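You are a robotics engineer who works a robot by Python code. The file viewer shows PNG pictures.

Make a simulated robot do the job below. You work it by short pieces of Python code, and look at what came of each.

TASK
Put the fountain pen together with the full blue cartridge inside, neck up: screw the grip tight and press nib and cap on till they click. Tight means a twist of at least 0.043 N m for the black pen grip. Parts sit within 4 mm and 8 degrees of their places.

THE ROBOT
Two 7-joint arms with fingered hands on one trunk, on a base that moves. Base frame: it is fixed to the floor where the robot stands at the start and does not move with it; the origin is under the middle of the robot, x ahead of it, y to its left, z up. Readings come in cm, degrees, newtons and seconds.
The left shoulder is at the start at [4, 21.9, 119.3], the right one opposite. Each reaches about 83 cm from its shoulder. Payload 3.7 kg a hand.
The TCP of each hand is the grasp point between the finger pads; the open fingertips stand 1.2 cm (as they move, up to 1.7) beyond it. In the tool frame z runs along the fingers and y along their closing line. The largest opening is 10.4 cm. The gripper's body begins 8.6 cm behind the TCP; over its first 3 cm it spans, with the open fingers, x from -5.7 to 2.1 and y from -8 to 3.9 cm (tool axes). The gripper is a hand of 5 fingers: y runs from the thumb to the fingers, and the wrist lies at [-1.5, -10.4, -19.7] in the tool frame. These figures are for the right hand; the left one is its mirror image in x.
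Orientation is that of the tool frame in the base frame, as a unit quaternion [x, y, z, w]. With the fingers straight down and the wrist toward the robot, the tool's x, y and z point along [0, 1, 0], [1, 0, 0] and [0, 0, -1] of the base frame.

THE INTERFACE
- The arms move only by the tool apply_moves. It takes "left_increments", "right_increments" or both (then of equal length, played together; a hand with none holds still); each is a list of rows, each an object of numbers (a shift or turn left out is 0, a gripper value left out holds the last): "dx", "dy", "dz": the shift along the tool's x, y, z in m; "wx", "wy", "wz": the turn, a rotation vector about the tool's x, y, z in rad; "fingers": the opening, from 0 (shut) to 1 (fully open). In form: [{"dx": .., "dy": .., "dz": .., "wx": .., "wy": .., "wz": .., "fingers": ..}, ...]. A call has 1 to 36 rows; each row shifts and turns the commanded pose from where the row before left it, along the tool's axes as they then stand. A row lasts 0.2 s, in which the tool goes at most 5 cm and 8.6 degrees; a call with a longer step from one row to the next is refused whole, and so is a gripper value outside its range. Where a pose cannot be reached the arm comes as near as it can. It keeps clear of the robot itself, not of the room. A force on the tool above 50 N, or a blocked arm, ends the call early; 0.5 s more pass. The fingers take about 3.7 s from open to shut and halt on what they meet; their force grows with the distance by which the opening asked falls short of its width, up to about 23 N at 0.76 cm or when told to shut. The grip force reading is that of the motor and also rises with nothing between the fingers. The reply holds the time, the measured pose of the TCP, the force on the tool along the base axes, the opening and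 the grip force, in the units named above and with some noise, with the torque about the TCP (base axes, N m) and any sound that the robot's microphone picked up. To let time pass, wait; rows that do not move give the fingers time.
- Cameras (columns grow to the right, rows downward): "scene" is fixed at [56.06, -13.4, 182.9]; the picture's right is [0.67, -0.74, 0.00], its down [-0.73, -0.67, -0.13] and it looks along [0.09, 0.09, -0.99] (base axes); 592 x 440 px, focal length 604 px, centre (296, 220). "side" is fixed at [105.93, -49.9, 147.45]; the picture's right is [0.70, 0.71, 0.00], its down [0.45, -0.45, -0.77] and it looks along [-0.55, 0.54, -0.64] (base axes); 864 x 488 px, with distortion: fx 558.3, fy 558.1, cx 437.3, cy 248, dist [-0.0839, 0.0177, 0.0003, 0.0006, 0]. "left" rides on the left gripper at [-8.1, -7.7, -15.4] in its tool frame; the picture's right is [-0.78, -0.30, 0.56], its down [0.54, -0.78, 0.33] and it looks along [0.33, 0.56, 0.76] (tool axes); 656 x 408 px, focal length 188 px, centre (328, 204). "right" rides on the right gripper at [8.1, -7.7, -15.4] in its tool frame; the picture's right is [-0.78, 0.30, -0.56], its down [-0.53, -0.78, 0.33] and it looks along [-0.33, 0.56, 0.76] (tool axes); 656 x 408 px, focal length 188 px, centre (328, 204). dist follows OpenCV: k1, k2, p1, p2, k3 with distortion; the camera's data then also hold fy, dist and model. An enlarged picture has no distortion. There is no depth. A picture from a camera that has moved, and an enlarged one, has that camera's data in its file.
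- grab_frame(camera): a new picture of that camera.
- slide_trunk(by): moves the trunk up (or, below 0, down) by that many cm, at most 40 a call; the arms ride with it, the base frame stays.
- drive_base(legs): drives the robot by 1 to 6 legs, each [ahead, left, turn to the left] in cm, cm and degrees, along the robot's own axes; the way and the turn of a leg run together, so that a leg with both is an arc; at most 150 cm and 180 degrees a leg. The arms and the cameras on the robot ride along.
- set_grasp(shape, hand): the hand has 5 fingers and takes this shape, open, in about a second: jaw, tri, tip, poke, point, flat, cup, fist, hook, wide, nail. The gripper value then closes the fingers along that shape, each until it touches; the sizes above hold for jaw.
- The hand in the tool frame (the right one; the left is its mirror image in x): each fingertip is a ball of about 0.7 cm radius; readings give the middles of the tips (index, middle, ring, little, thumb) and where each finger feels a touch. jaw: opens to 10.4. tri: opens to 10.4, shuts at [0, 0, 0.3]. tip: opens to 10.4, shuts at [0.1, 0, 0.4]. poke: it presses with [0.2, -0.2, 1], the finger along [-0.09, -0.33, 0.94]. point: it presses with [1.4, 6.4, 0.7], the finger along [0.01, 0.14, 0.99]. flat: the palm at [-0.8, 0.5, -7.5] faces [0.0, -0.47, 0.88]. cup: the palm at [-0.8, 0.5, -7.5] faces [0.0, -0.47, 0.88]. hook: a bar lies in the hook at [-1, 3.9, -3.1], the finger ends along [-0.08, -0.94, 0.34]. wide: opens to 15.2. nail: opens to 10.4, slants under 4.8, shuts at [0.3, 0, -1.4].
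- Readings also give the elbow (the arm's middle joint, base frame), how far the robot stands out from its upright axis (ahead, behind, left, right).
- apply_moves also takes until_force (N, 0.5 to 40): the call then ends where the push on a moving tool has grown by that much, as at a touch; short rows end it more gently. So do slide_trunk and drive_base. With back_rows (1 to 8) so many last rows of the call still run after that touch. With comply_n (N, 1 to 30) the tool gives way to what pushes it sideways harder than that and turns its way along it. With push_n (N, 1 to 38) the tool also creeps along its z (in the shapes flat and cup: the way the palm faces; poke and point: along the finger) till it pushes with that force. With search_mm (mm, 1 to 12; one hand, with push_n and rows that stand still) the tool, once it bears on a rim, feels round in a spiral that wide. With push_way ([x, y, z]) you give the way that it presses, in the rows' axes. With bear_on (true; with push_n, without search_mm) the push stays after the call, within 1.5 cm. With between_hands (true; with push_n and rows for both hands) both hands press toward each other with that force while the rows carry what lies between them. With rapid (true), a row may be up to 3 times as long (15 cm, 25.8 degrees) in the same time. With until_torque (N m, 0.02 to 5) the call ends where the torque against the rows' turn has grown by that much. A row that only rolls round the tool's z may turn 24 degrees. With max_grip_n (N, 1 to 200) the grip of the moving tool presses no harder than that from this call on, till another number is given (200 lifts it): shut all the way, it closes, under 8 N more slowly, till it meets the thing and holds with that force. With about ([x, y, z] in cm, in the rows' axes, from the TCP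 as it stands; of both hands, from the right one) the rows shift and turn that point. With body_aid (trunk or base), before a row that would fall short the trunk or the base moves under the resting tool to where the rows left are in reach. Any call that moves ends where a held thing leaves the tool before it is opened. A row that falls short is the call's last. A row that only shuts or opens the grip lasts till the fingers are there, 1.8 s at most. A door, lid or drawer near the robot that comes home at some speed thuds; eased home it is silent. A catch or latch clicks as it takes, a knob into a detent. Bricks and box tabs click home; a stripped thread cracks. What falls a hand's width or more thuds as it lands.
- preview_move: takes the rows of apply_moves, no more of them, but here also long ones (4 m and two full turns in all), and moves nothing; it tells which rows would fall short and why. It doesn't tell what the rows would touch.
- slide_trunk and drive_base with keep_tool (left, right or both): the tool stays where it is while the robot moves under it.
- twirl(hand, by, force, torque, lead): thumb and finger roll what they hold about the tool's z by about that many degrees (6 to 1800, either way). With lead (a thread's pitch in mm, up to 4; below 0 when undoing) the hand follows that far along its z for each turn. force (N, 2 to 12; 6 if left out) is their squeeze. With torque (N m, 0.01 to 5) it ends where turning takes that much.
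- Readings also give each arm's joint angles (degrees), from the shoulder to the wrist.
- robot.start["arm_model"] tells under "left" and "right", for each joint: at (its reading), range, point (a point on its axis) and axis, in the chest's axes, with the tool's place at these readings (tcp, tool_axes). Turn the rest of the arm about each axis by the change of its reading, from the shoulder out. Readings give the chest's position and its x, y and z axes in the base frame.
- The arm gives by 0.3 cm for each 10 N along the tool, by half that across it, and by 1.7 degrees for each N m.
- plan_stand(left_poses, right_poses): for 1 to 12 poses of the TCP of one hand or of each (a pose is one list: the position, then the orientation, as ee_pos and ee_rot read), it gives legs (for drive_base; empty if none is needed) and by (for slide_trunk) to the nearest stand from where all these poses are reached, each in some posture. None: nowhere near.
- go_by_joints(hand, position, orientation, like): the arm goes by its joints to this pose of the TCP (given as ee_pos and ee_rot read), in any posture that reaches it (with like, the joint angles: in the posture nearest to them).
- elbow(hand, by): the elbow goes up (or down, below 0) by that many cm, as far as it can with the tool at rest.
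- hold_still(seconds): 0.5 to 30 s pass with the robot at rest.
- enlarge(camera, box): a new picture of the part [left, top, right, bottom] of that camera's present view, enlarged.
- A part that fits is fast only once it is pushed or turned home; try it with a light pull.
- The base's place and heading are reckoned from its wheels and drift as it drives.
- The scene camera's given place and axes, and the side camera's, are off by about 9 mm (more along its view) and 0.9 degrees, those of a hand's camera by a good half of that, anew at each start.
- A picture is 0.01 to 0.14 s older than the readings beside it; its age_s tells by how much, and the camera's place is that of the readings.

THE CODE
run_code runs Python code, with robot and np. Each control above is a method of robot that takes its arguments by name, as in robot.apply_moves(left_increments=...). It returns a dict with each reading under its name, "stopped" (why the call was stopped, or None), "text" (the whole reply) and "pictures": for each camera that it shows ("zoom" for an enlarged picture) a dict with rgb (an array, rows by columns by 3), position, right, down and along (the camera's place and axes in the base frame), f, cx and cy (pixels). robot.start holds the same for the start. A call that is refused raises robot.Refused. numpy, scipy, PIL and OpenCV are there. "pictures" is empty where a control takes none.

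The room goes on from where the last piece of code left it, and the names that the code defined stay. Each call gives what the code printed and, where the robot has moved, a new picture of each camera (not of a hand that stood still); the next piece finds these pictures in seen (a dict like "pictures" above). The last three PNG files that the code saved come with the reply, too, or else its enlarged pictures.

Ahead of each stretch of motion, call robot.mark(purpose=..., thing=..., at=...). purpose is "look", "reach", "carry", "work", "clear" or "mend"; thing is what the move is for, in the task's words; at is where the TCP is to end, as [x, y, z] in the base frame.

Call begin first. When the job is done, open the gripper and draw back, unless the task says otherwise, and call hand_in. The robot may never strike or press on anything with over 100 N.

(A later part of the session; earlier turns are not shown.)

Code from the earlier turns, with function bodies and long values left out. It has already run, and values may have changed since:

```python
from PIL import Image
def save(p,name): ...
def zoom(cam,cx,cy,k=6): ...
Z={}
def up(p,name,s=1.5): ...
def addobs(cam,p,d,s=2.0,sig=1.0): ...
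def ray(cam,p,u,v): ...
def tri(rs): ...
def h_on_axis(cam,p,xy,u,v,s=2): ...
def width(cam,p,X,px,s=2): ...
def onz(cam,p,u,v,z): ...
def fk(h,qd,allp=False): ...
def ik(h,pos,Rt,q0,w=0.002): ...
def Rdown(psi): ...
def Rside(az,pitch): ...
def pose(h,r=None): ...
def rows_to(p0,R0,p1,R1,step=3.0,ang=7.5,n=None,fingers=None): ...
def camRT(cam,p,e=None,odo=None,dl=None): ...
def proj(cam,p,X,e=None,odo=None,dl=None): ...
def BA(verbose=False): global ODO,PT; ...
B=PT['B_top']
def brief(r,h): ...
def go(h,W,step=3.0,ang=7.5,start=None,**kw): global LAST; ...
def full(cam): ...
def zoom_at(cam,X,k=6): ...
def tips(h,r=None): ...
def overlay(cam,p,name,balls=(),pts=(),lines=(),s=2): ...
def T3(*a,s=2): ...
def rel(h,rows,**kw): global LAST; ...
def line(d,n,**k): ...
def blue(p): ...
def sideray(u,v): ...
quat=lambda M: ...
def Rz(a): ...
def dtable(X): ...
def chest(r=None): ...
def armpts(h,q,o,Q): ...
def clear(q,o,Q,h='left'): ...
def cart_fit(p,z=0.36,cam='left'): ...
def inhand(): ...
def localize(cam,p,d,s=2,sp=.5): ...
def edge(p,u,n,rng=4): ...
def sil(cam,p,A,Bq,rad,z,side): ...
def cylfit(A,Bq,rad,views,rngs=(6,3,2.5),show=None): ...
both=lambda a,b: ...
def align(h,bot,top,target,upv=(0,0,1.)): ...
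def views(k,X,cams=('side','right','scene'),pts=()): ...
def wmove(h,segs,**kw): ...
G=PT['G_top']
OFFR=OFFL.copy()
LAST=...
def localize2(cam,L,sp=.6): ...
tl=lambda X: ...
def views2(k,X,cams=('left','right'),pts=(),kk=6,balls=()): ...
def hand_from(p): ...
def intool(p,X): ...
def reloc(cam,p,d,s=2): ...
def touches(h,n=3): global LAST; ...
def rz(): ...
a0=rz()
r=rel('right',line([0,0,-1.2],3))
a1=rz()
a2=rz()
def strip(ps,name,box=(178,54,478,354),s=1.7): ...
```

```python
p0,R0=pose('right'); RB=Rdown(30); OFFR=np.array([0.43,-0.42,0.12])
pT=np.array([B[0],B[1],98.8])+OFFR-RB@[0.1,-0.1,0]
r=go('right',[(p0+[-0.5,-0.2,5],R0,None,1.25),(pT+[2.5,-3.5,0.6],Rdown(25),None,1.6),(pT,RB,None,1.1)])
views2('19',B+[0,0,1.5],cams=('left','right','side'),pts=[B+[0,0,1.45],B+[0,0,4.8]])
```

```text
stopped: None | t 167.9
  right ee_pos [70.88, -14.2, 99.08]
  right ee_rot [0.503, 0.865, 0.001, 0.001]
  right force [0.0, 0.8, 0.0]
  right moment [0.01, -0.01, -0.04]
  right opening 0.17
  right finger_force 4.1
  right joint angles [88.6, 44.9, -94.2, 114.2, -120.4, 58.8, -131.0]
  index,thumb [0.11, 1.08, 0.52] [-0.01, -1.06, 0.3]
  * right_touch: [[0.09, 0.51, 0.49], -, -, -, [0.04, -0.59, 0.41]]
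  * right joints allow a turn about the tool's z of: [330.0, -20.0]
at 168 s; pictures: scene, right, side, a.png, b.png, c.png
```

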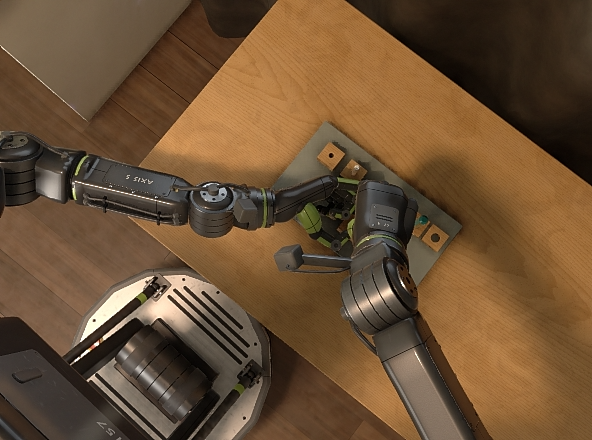

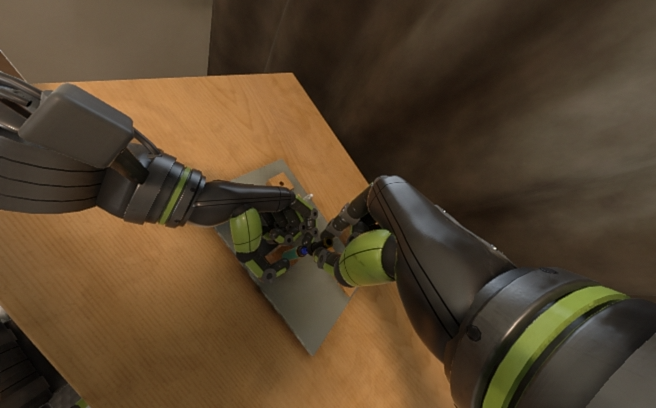

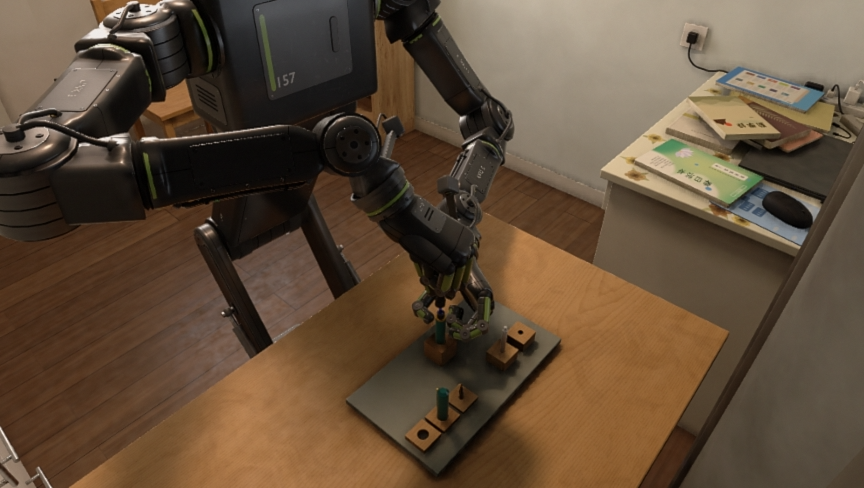

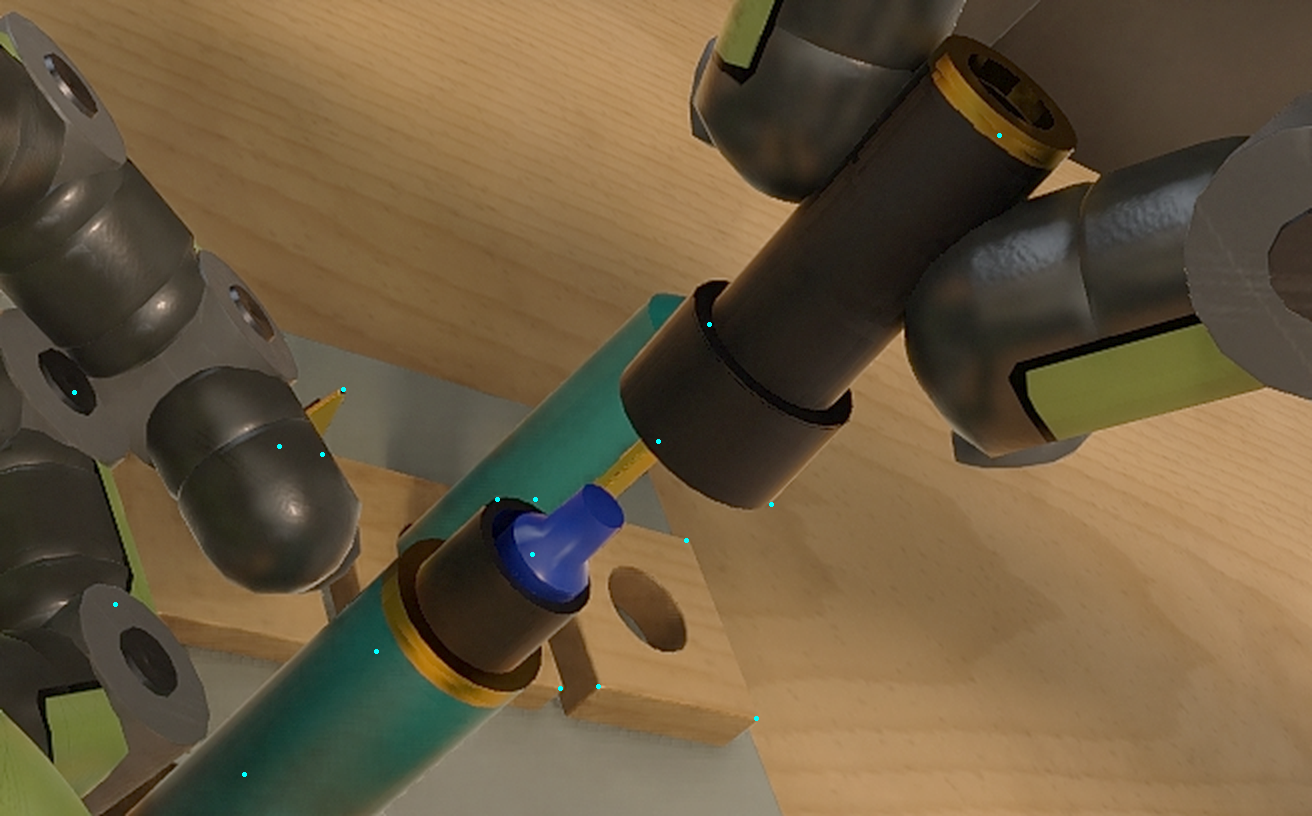

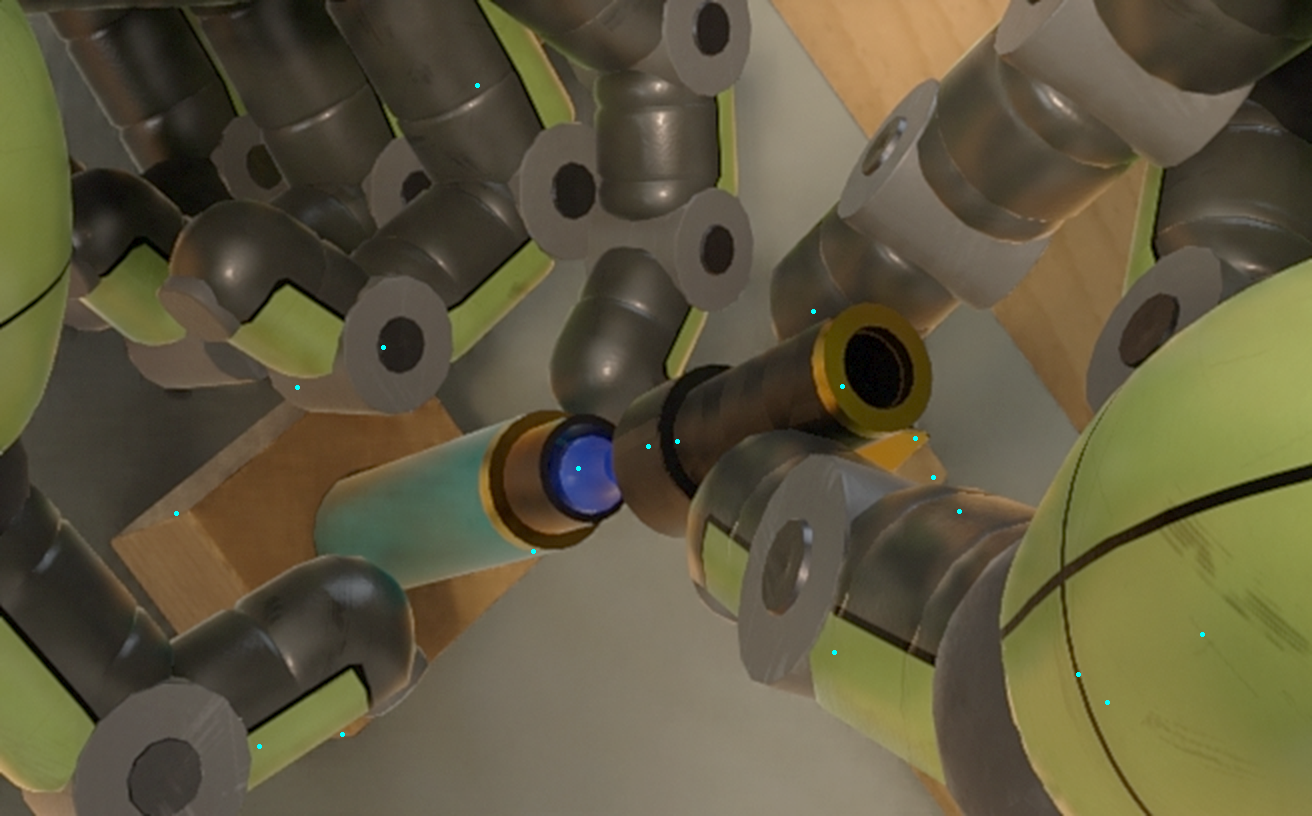

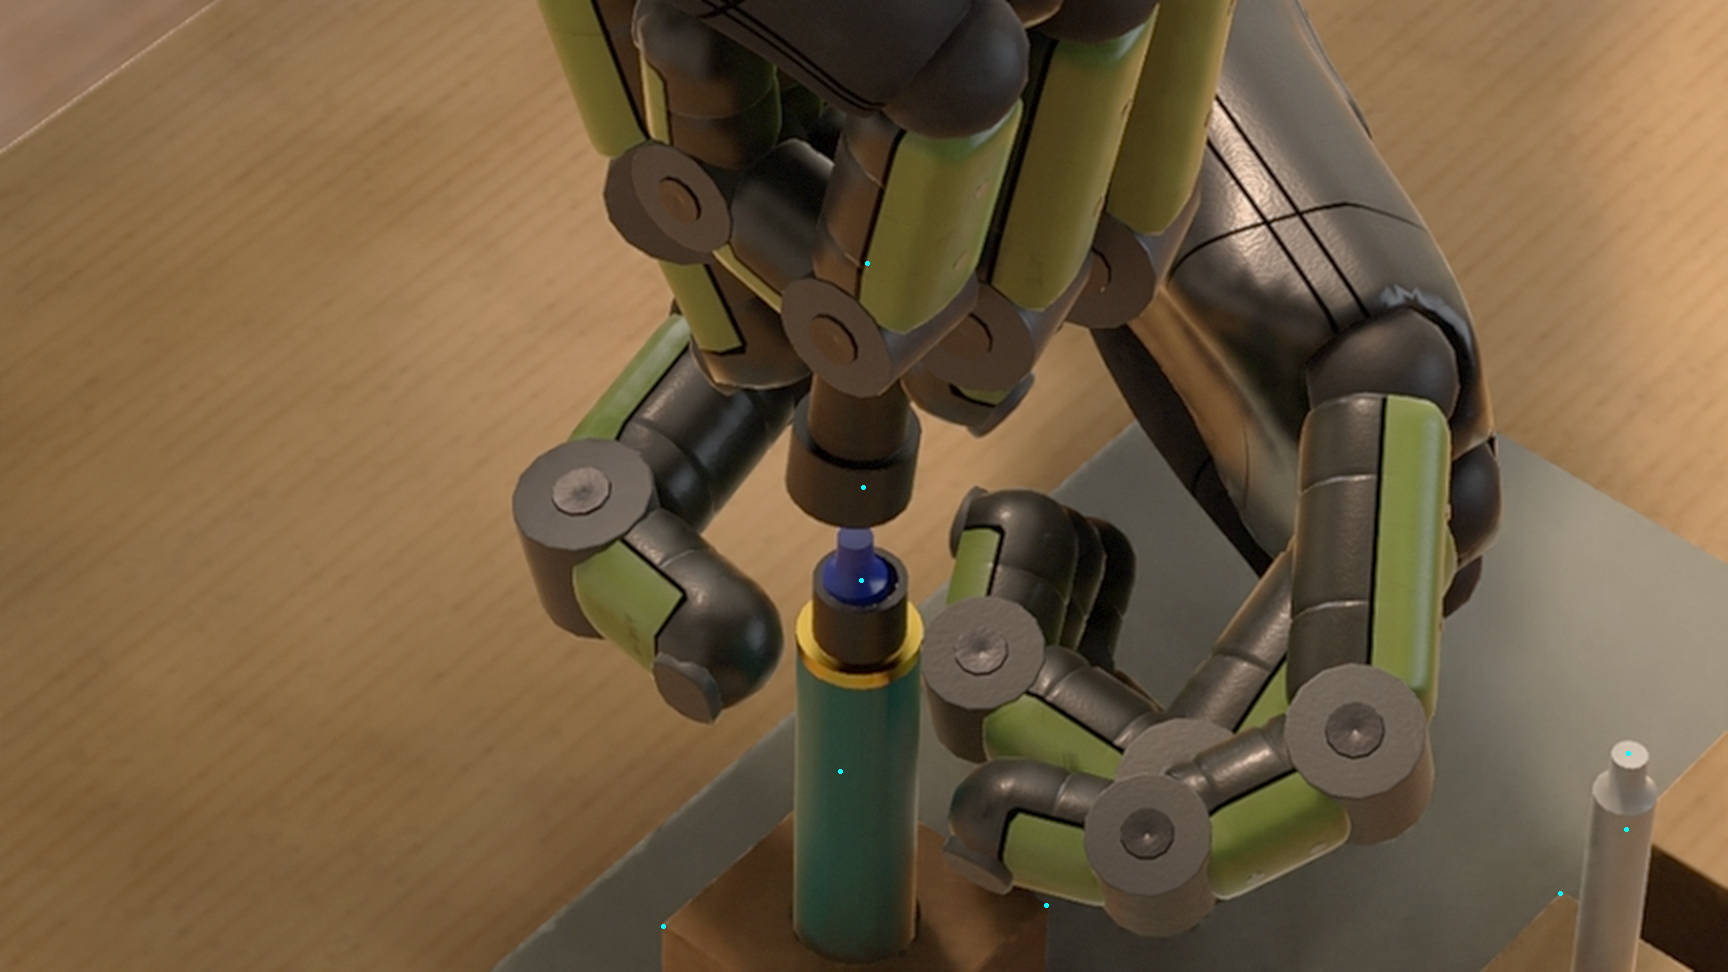

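```python
Bt,e=T3(('left','19',535,555.5),('side','19',860,580)); print('barrel',Bt-B,e)
for n,a,b in [('Lmid',(148,660),(979,649)),('Lidx',(250,312),(1146,833)),('Lpip',(70,85),(1354,729))]:
    PT[n],e=T3(('left','19')+a,('side','19')+b); print(n,e)
PT['B_top']=Bt
DLR=reloc('right',Z['right19'],dict(B_top=(583,468),Lmid=(400,344),Lidx=(717,249),Lpip=(713,27),B_mp=(191,511),N_top=(928,435)))
gt,e=T3(('left','19',1011,93),('right','19',879,367)); print('top',gt-Bt,e)
gf,e=T3(('left','19',775,352),('side','19',855.5,423)); print('flange',gf-Bt,e)
gb,e=T3(('left','19',699,435),('side','19',849.5,480)); print('bottom',gb-Bt,e,np.linalg.norm(gt-gb))
print('in tool',intool(Z['right19'],gt),intool(Z['right19'],gb),np.array(LAST['right_ee_pos'])-hand_from(Z['right19'])[0])
def circ(c,a,r):
    a=a/np.linalg.norm(a); u=np.cross(a,[1,0,0]);u/=np.linalg.norm(u);v=np.cross(a,u); return [c+r*(u*np.cos(t)+v*np.sin(t)) for t in np.linspace(0,2*np.pi,50)]
def check(k,X,Ls,cams=('left','right','side'),name='a.png',hw=300):
    out=Image.new('RGB',(2*hw*len(cams),2*hw+60))
    for i,c in enumerate(cams):
        im=overlay(c,Z[c+k],None,lines=Ls); u=proj(c,Z[c+k],X)*2; out.paste(im.crop((int(u[0]-hw),int(u[1]-hw-30),int(u[0]+hw),int(u[1]+hw+30))),(2*hw*i,0))
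    out.save(name)
ax=gt-gb
check('19',gf,[circ(gt,ax,.55),circ(gf,ax,.7),circ(gb,ax,.7),circ(Bt,np.array([0,0,1.]),.53)])
```

```text
barrel [-0.00718602 -0.01393152  0.00594296] [0.0, 0.0]
Lmid [0.01, 0.01]
Lidx [0.007, 0.007]
Lpip [0.001, 0.001]
right change [0.01 0.01 0.06] [-0.09 -0.32  0.02] res 3.4
top [0.18234098 0.03982656 5.00021653] [0.011, 0.011]
flange [ 0.02644078 -0.13039436  2.53824635] [0.01, 0.01]
bottom [-0.02761789 -0.17126964  1.65971558] [0.004, 0.004] 3.353742821824403
in tool [ 0.18  0.11 -0.52] [ 0.09 -0.17  2.82] [ 0.4517774  -0.37224904  0.14225618]
at 168 s; pictures: a.png
```

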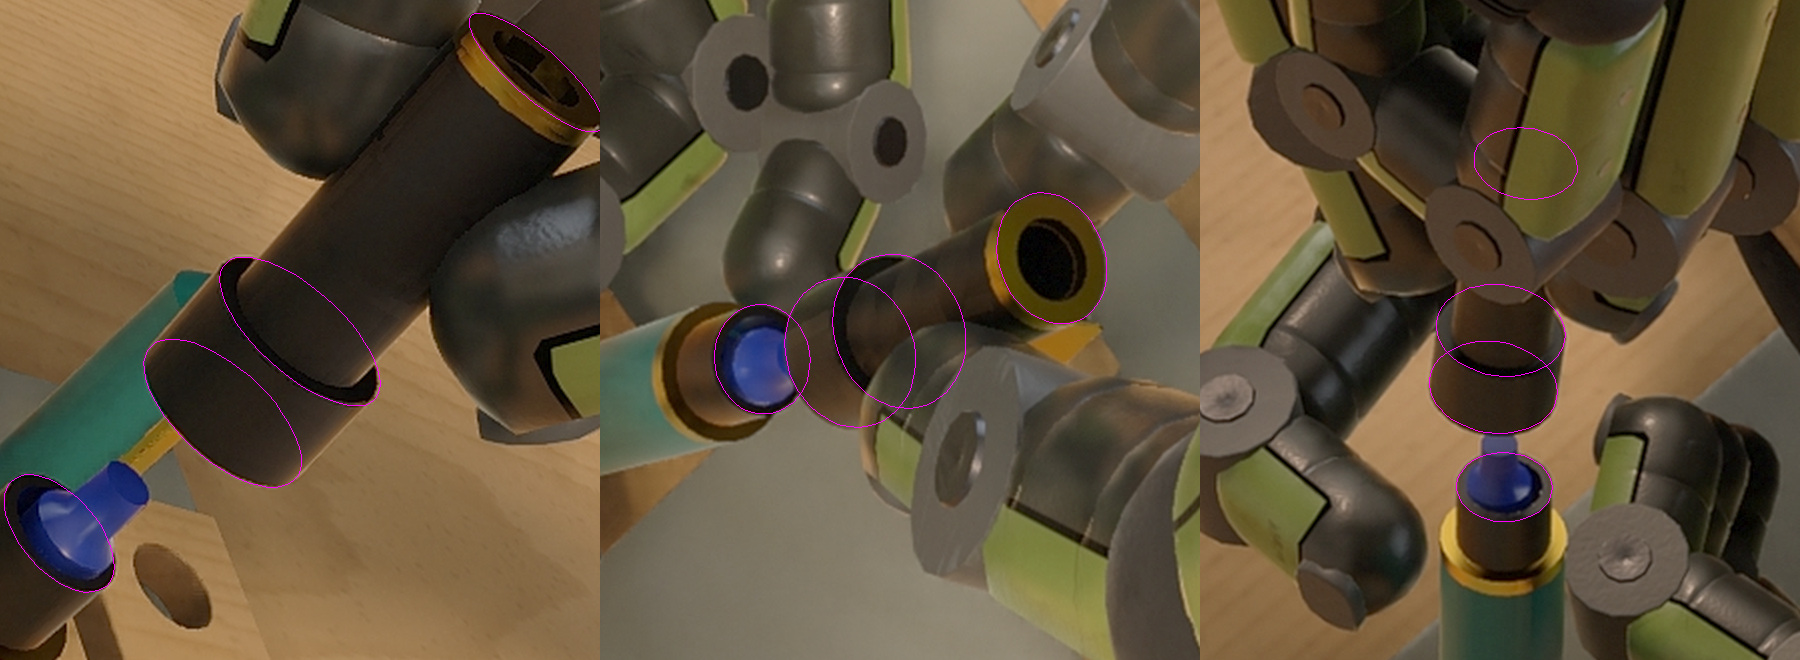

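```python
def place(h,bot,top,target,off,upv=(0,0,1.)):
    p0,R0=pose(h); dR=align(h,bot,top,None,upv); return np.array(target)+dR@(p0-off-bot)+off, dR@R0
OFFR=np.array([0.45,-0.39,0.14])
p1,R1=place('right',gb,gt,Bt+[0,0,0.25],OFFR)
r=go('right',[(p1+[0,0,.65],R1),(p1,R1)],step=0.35,ang=2)
views2('20',B+[0,0,1.0],cams=('left','side'),pts=[Bt+[0,0,.25],Bt+[0,0,3.6]])
```

```text
stopped: None | t 169.2
  right ee_pos [70.72, -14.18, 97.47]
  right ee_rot [0.5, 0.865, 0.041, 0.011]
  right force [-0.1, -0.6, -0.8]
  right moment [-0.04, 0.01, 0.0]
  right opening 0.17
  right finger_force 3.7
  right joint angles [84.6, 47.5, -94.3, 116.7, -128.4, 54.0, -127.4]
  index,thumb [0.11, 1.08, 0.52] [-0.01, -1.06, 0.3]
  * right_touch: [[0.12, 0.53, 0.54], -, -, -, [0.11, -0.54, 0.36]]
  * right joints allow a turn about the tool's z of: [320.0, -20.0]
at 169 s; pictures: scene, right, side, a.png, b.png
```

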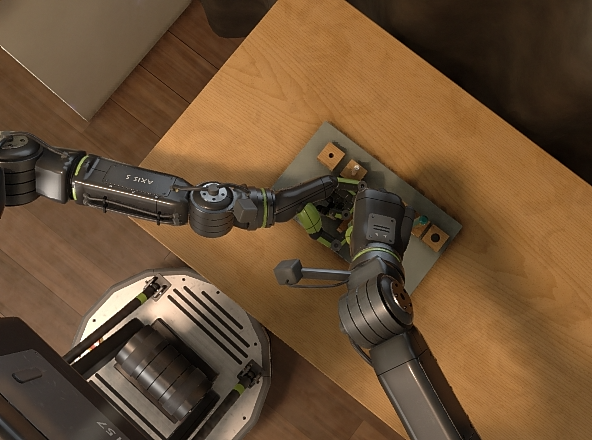

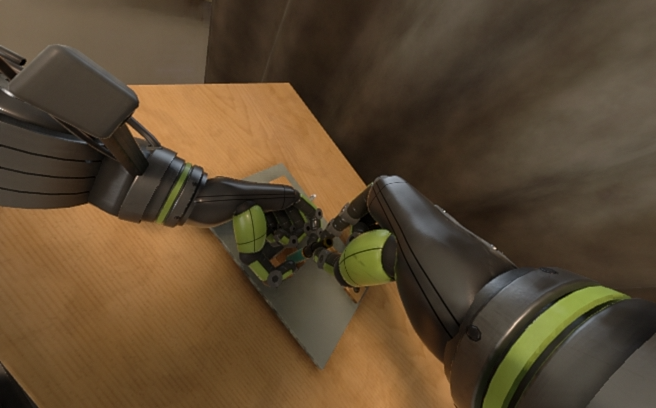

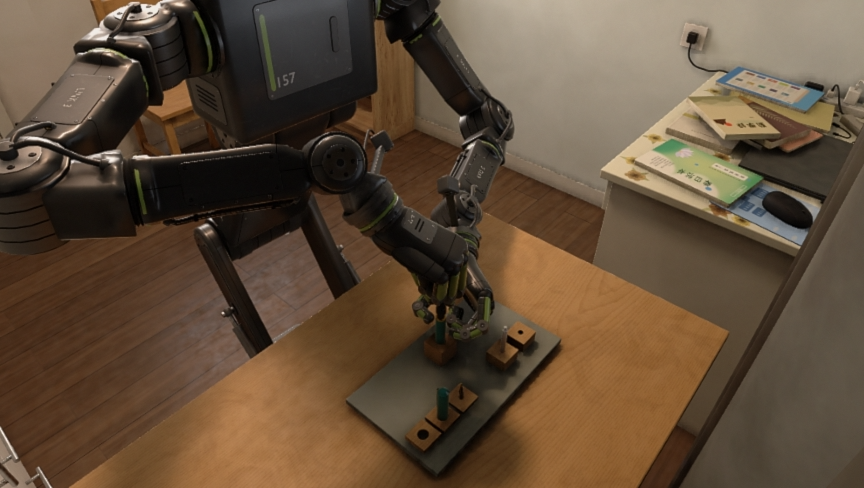

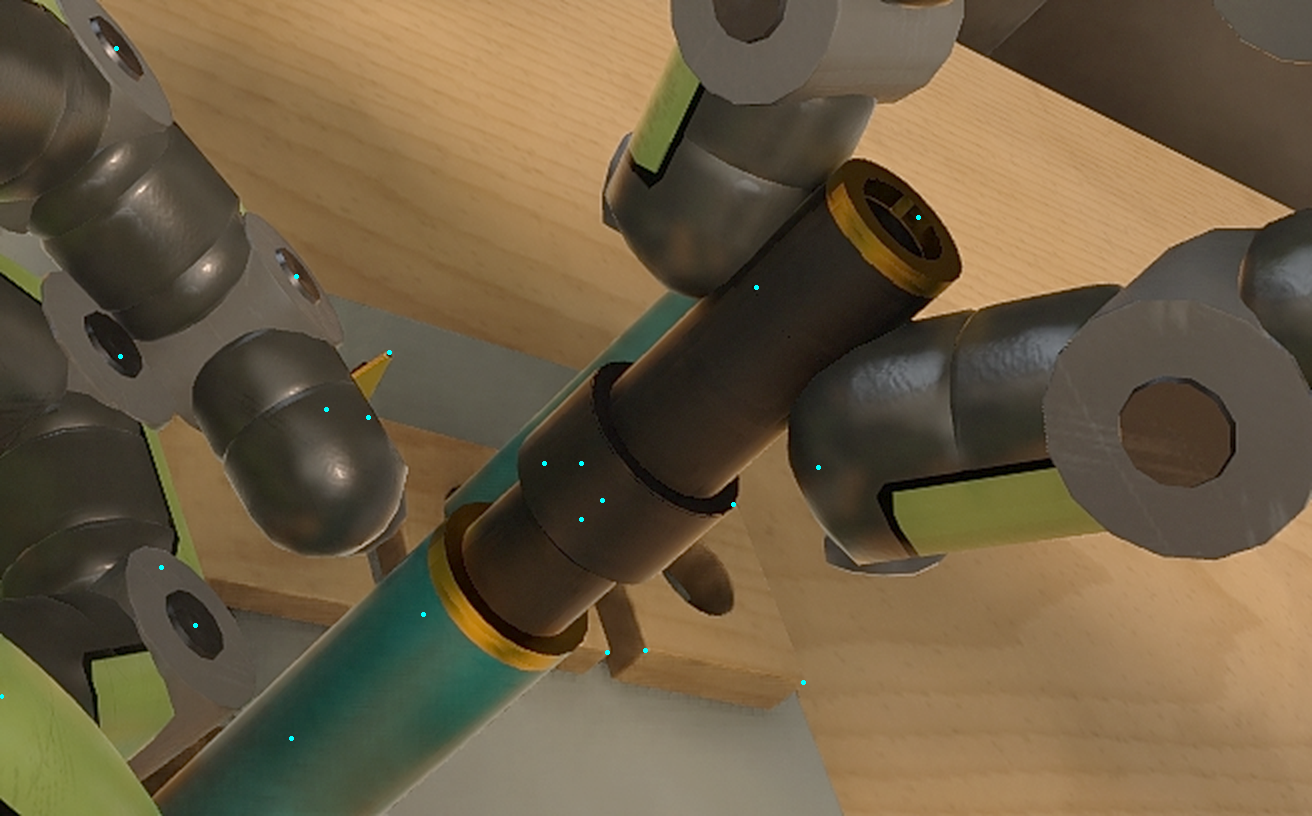

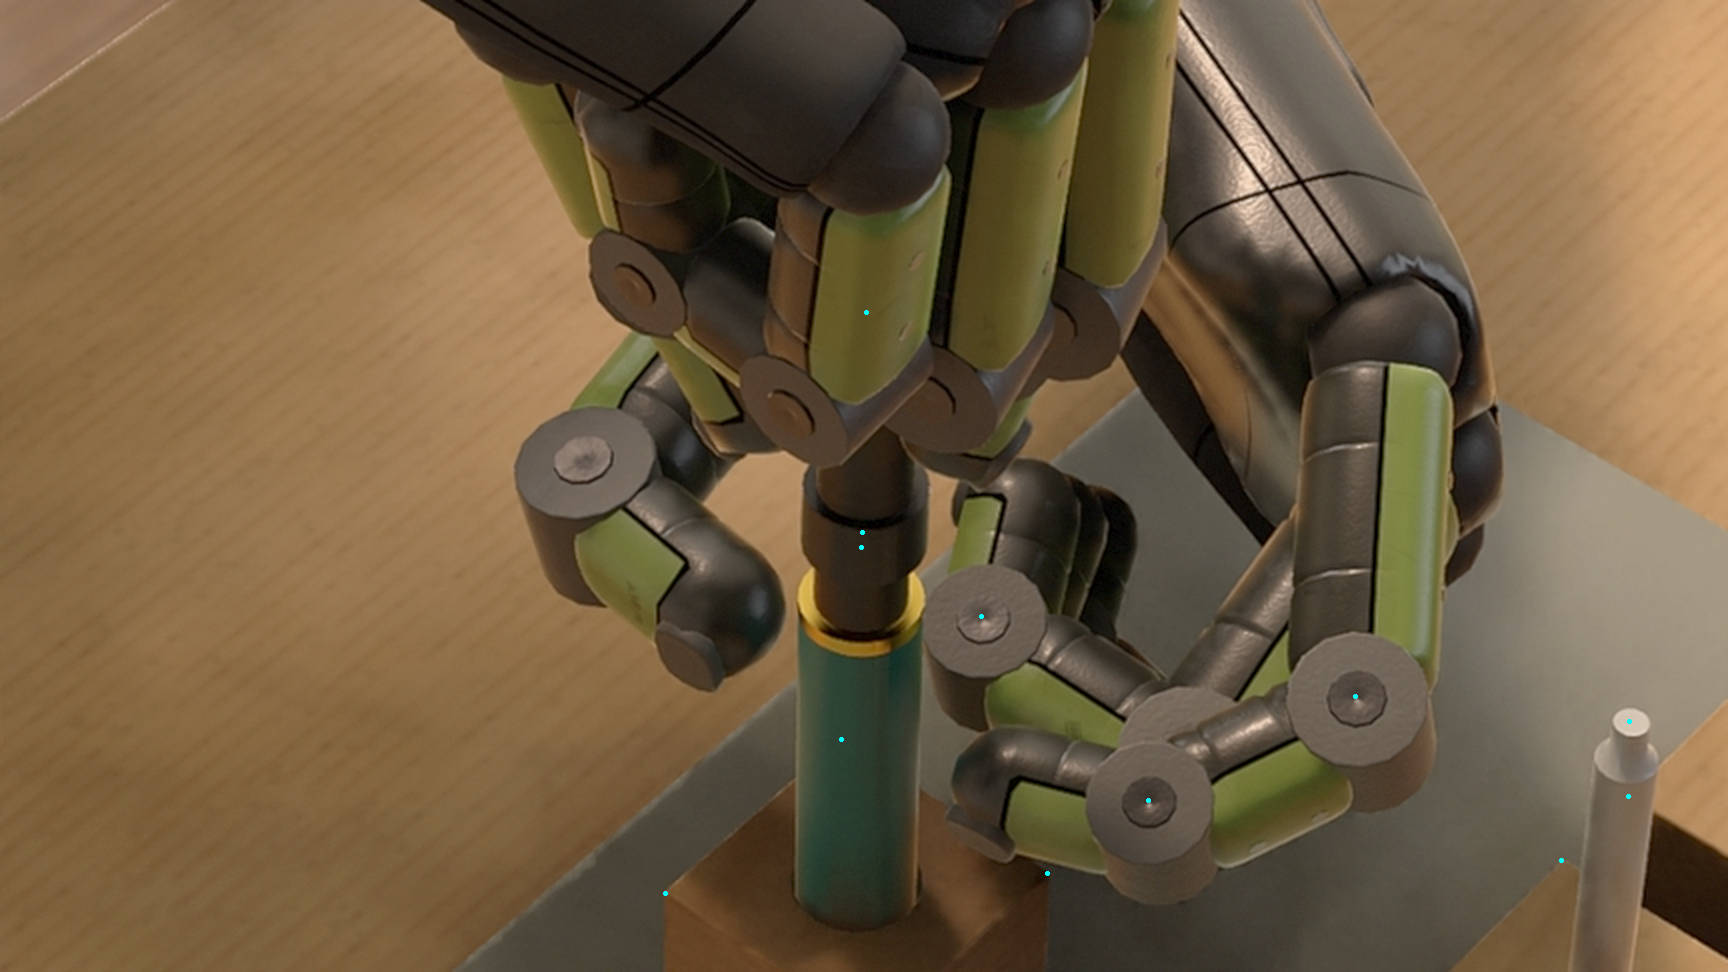

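```python
gf,e=T3(('left','20',665,439),('side','20',866.5,484)); print('flange',gf-Bt,e)
gb,e=T3(('left','20',594,507),('side','20',864.5,540)); print('bottom',gb-Bt,e)
d=Bt-(gb+gf)/2
r=wmove('right',[([d[0],d[1],-0.03],1),([0,0,-1.1],11)],until_force=2)
views2('21',B+[0,0,0.5],cams=('left','side'),pts=[Bt+[0,0,2.5]])
```

```text
flange [0.02562144 0.02449091 1.00201265] [0.004, 0.004]
bottom [ 0.02639626 -0.00025021  0.1436513 ] [0.012, 0.012]
stopped: stopped in row 7 (right hand): the force on the tool changed by as much as was asked; the commanded pose now lies on the row's line, as far along as the tool got | t 171.0
  right ee_pos [70.8, -14.14, 97.26]
  right ee_rot [0.5, 0.865, 0.041, 0.011]
  right force [0.6, 0.6, 1.3]
  right moment [-0.01, -0.05, -0.02]
  right opening 0.17
  right finger_force 4.2
  right joint angles [84.3, 47.3, -94.3, 116.5, -128.8, 53.9, -127.4]
  index,thumb [0.11, 1.08, 0.52] [-0.01, -1.06, 0.3]
  * right_touch: [[0.1, 0.52, 0.57], -, -, -, [0.06, -0.51, 0.4]]
  * right joints allow a turn about the tool's z of: [320.0, -20.0]
  * stopped in row 7 (right hand): the force on the tool changed by as much as was asked; the commanded pose now lies on the row's line, as far along as the tool got
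at 171 s; pictures: scene, side, a.png, b.png
```

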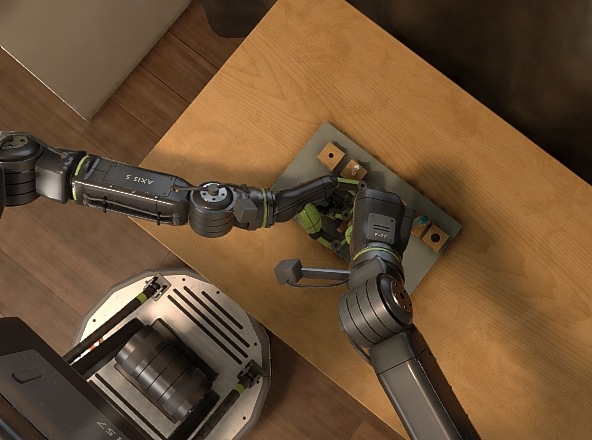

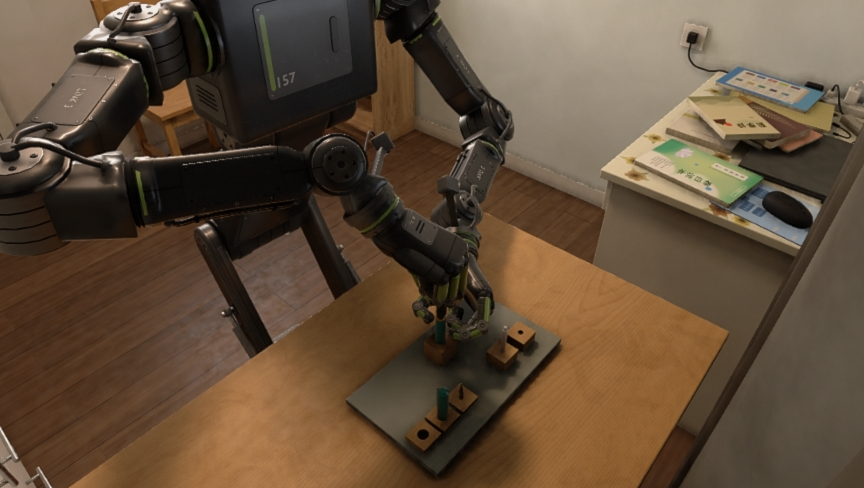

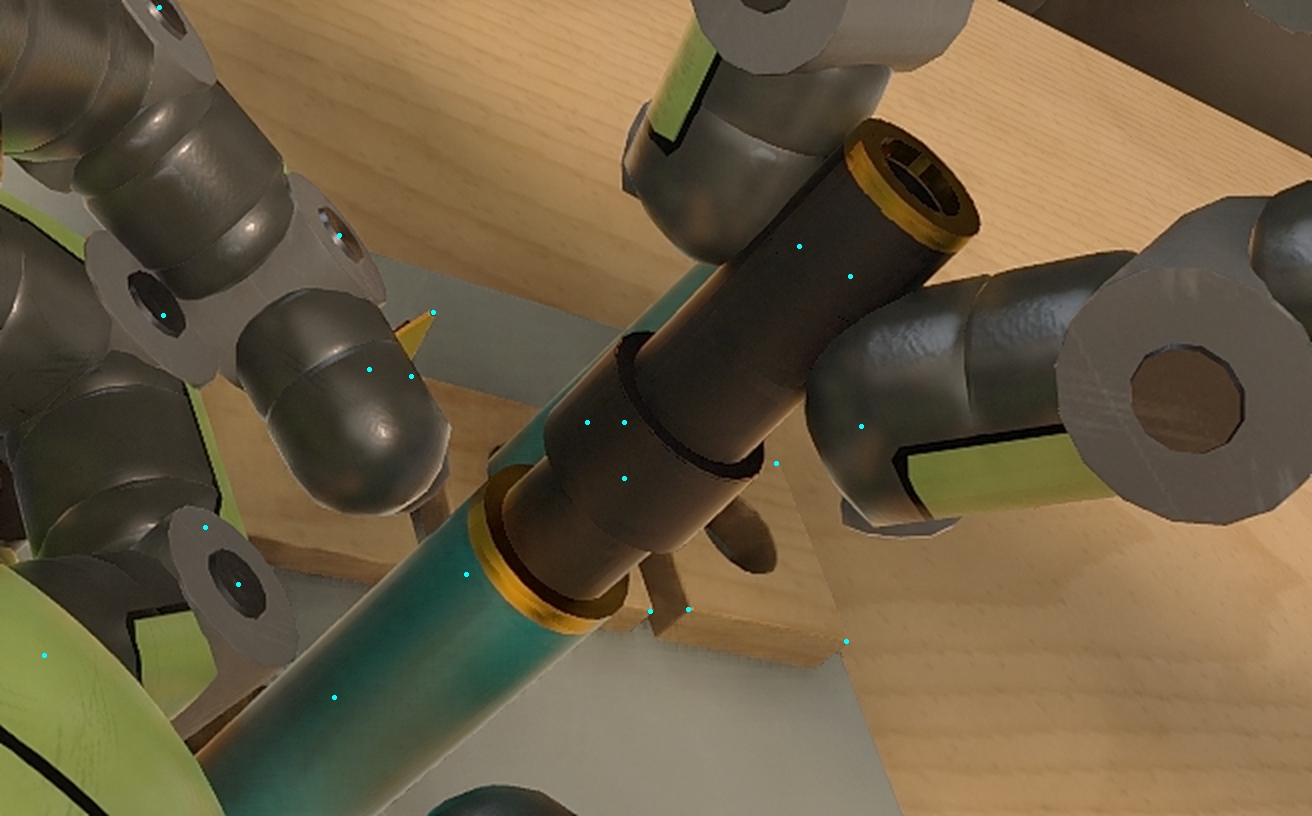

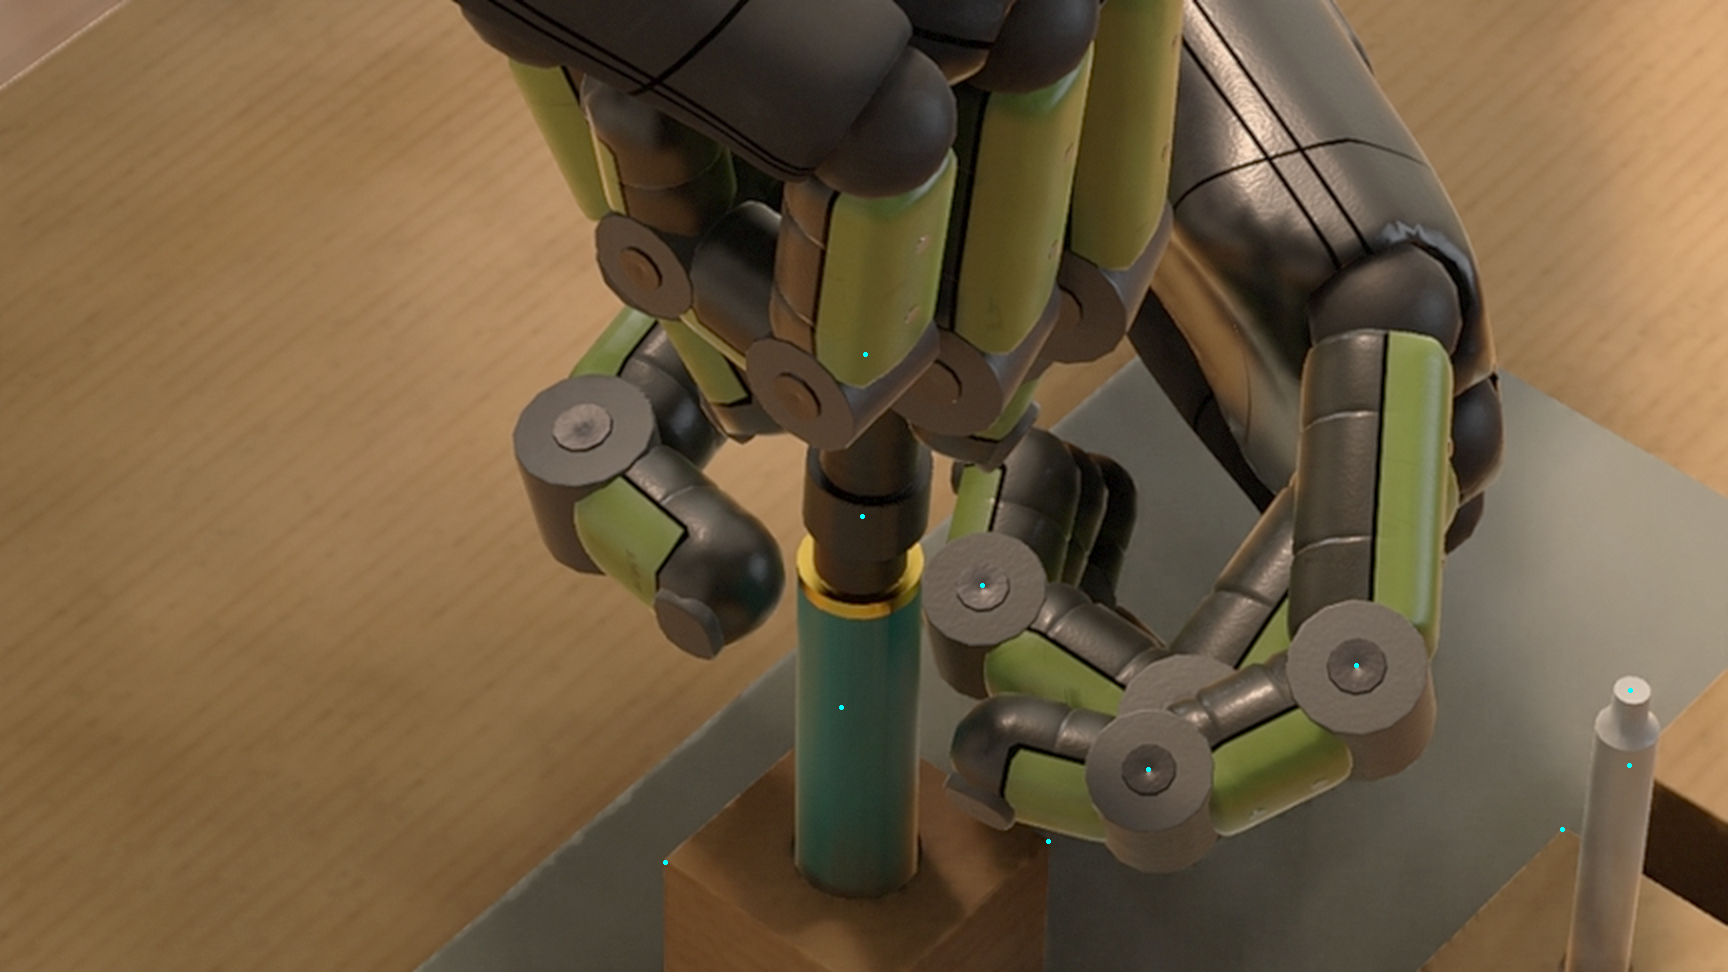

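```python
gf,e=T3(('left','21',689,405),('side','21',869,460)); print('flange',gf-Bt,e)
gb,e=T3(('left','21',620,474),('side','21',866,517)); print('bottom',gb-Bt,e)
sh,e=T3(('left','21',555,542),('side','21',860.5,566)); print('shoulder',sh-Bt,e)
sh0,e=T3(('left','19',470,616),('side','19',859.5,634)); print('shoulder before',sh0-Bt,e)
d=(sh-gb)*1.25
r=wmove('right',[([d[0],d[1],0.04],2)])
views2('22',B+[0,0,0.5],cams=('left','side'))
check('22',Bt,[circ(Bt,np.array([0,0,1.]),.7),circ(sh0,np.array([0,0,1.]),.7)],cams=('left','side'),name='c.png')
```

```text
flange [0.04017143 0.07006826 0.85770729] [0.009, 0.009]
bottom [ 0.03917949  0.02930386 -0.00750753] [0.0, 0.0]
shoulder [-0.0293423   0.02511672 -0.83553844] [0.001, 0.001]
shoulder before [ 0.01644808 -0.0218295  -0.83145138] [0.01, 0.01]
stopped: None | t 172.5
  right ee_pos [70.73, -14.07, 97.33]
  right ee_rot [0.5, 0.865, 0.042, 0.012]
  right force [0.2, 0.1, 0.8]
  right moment [0.01, 0.03, -0.01]
  right opening 0.17
  right finger_force 4.3
  right joint angles [84.2, 47.4, -94.2, 116.8, -128.9, 54.0, -127.2]
  index,thumb [0.11, 1.08, 0.52] [-0.01, -1.06, 0.3]
  * right_touch: [[0.16, 0.52, 0.52], -, -, -, [0.14, -0.55, 0.38]]
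  * right joints allow a turn about the tool's z of: [320.0, -20.0]
at 173 s; pictures: scene, side, a.png, b.png, c.png
```

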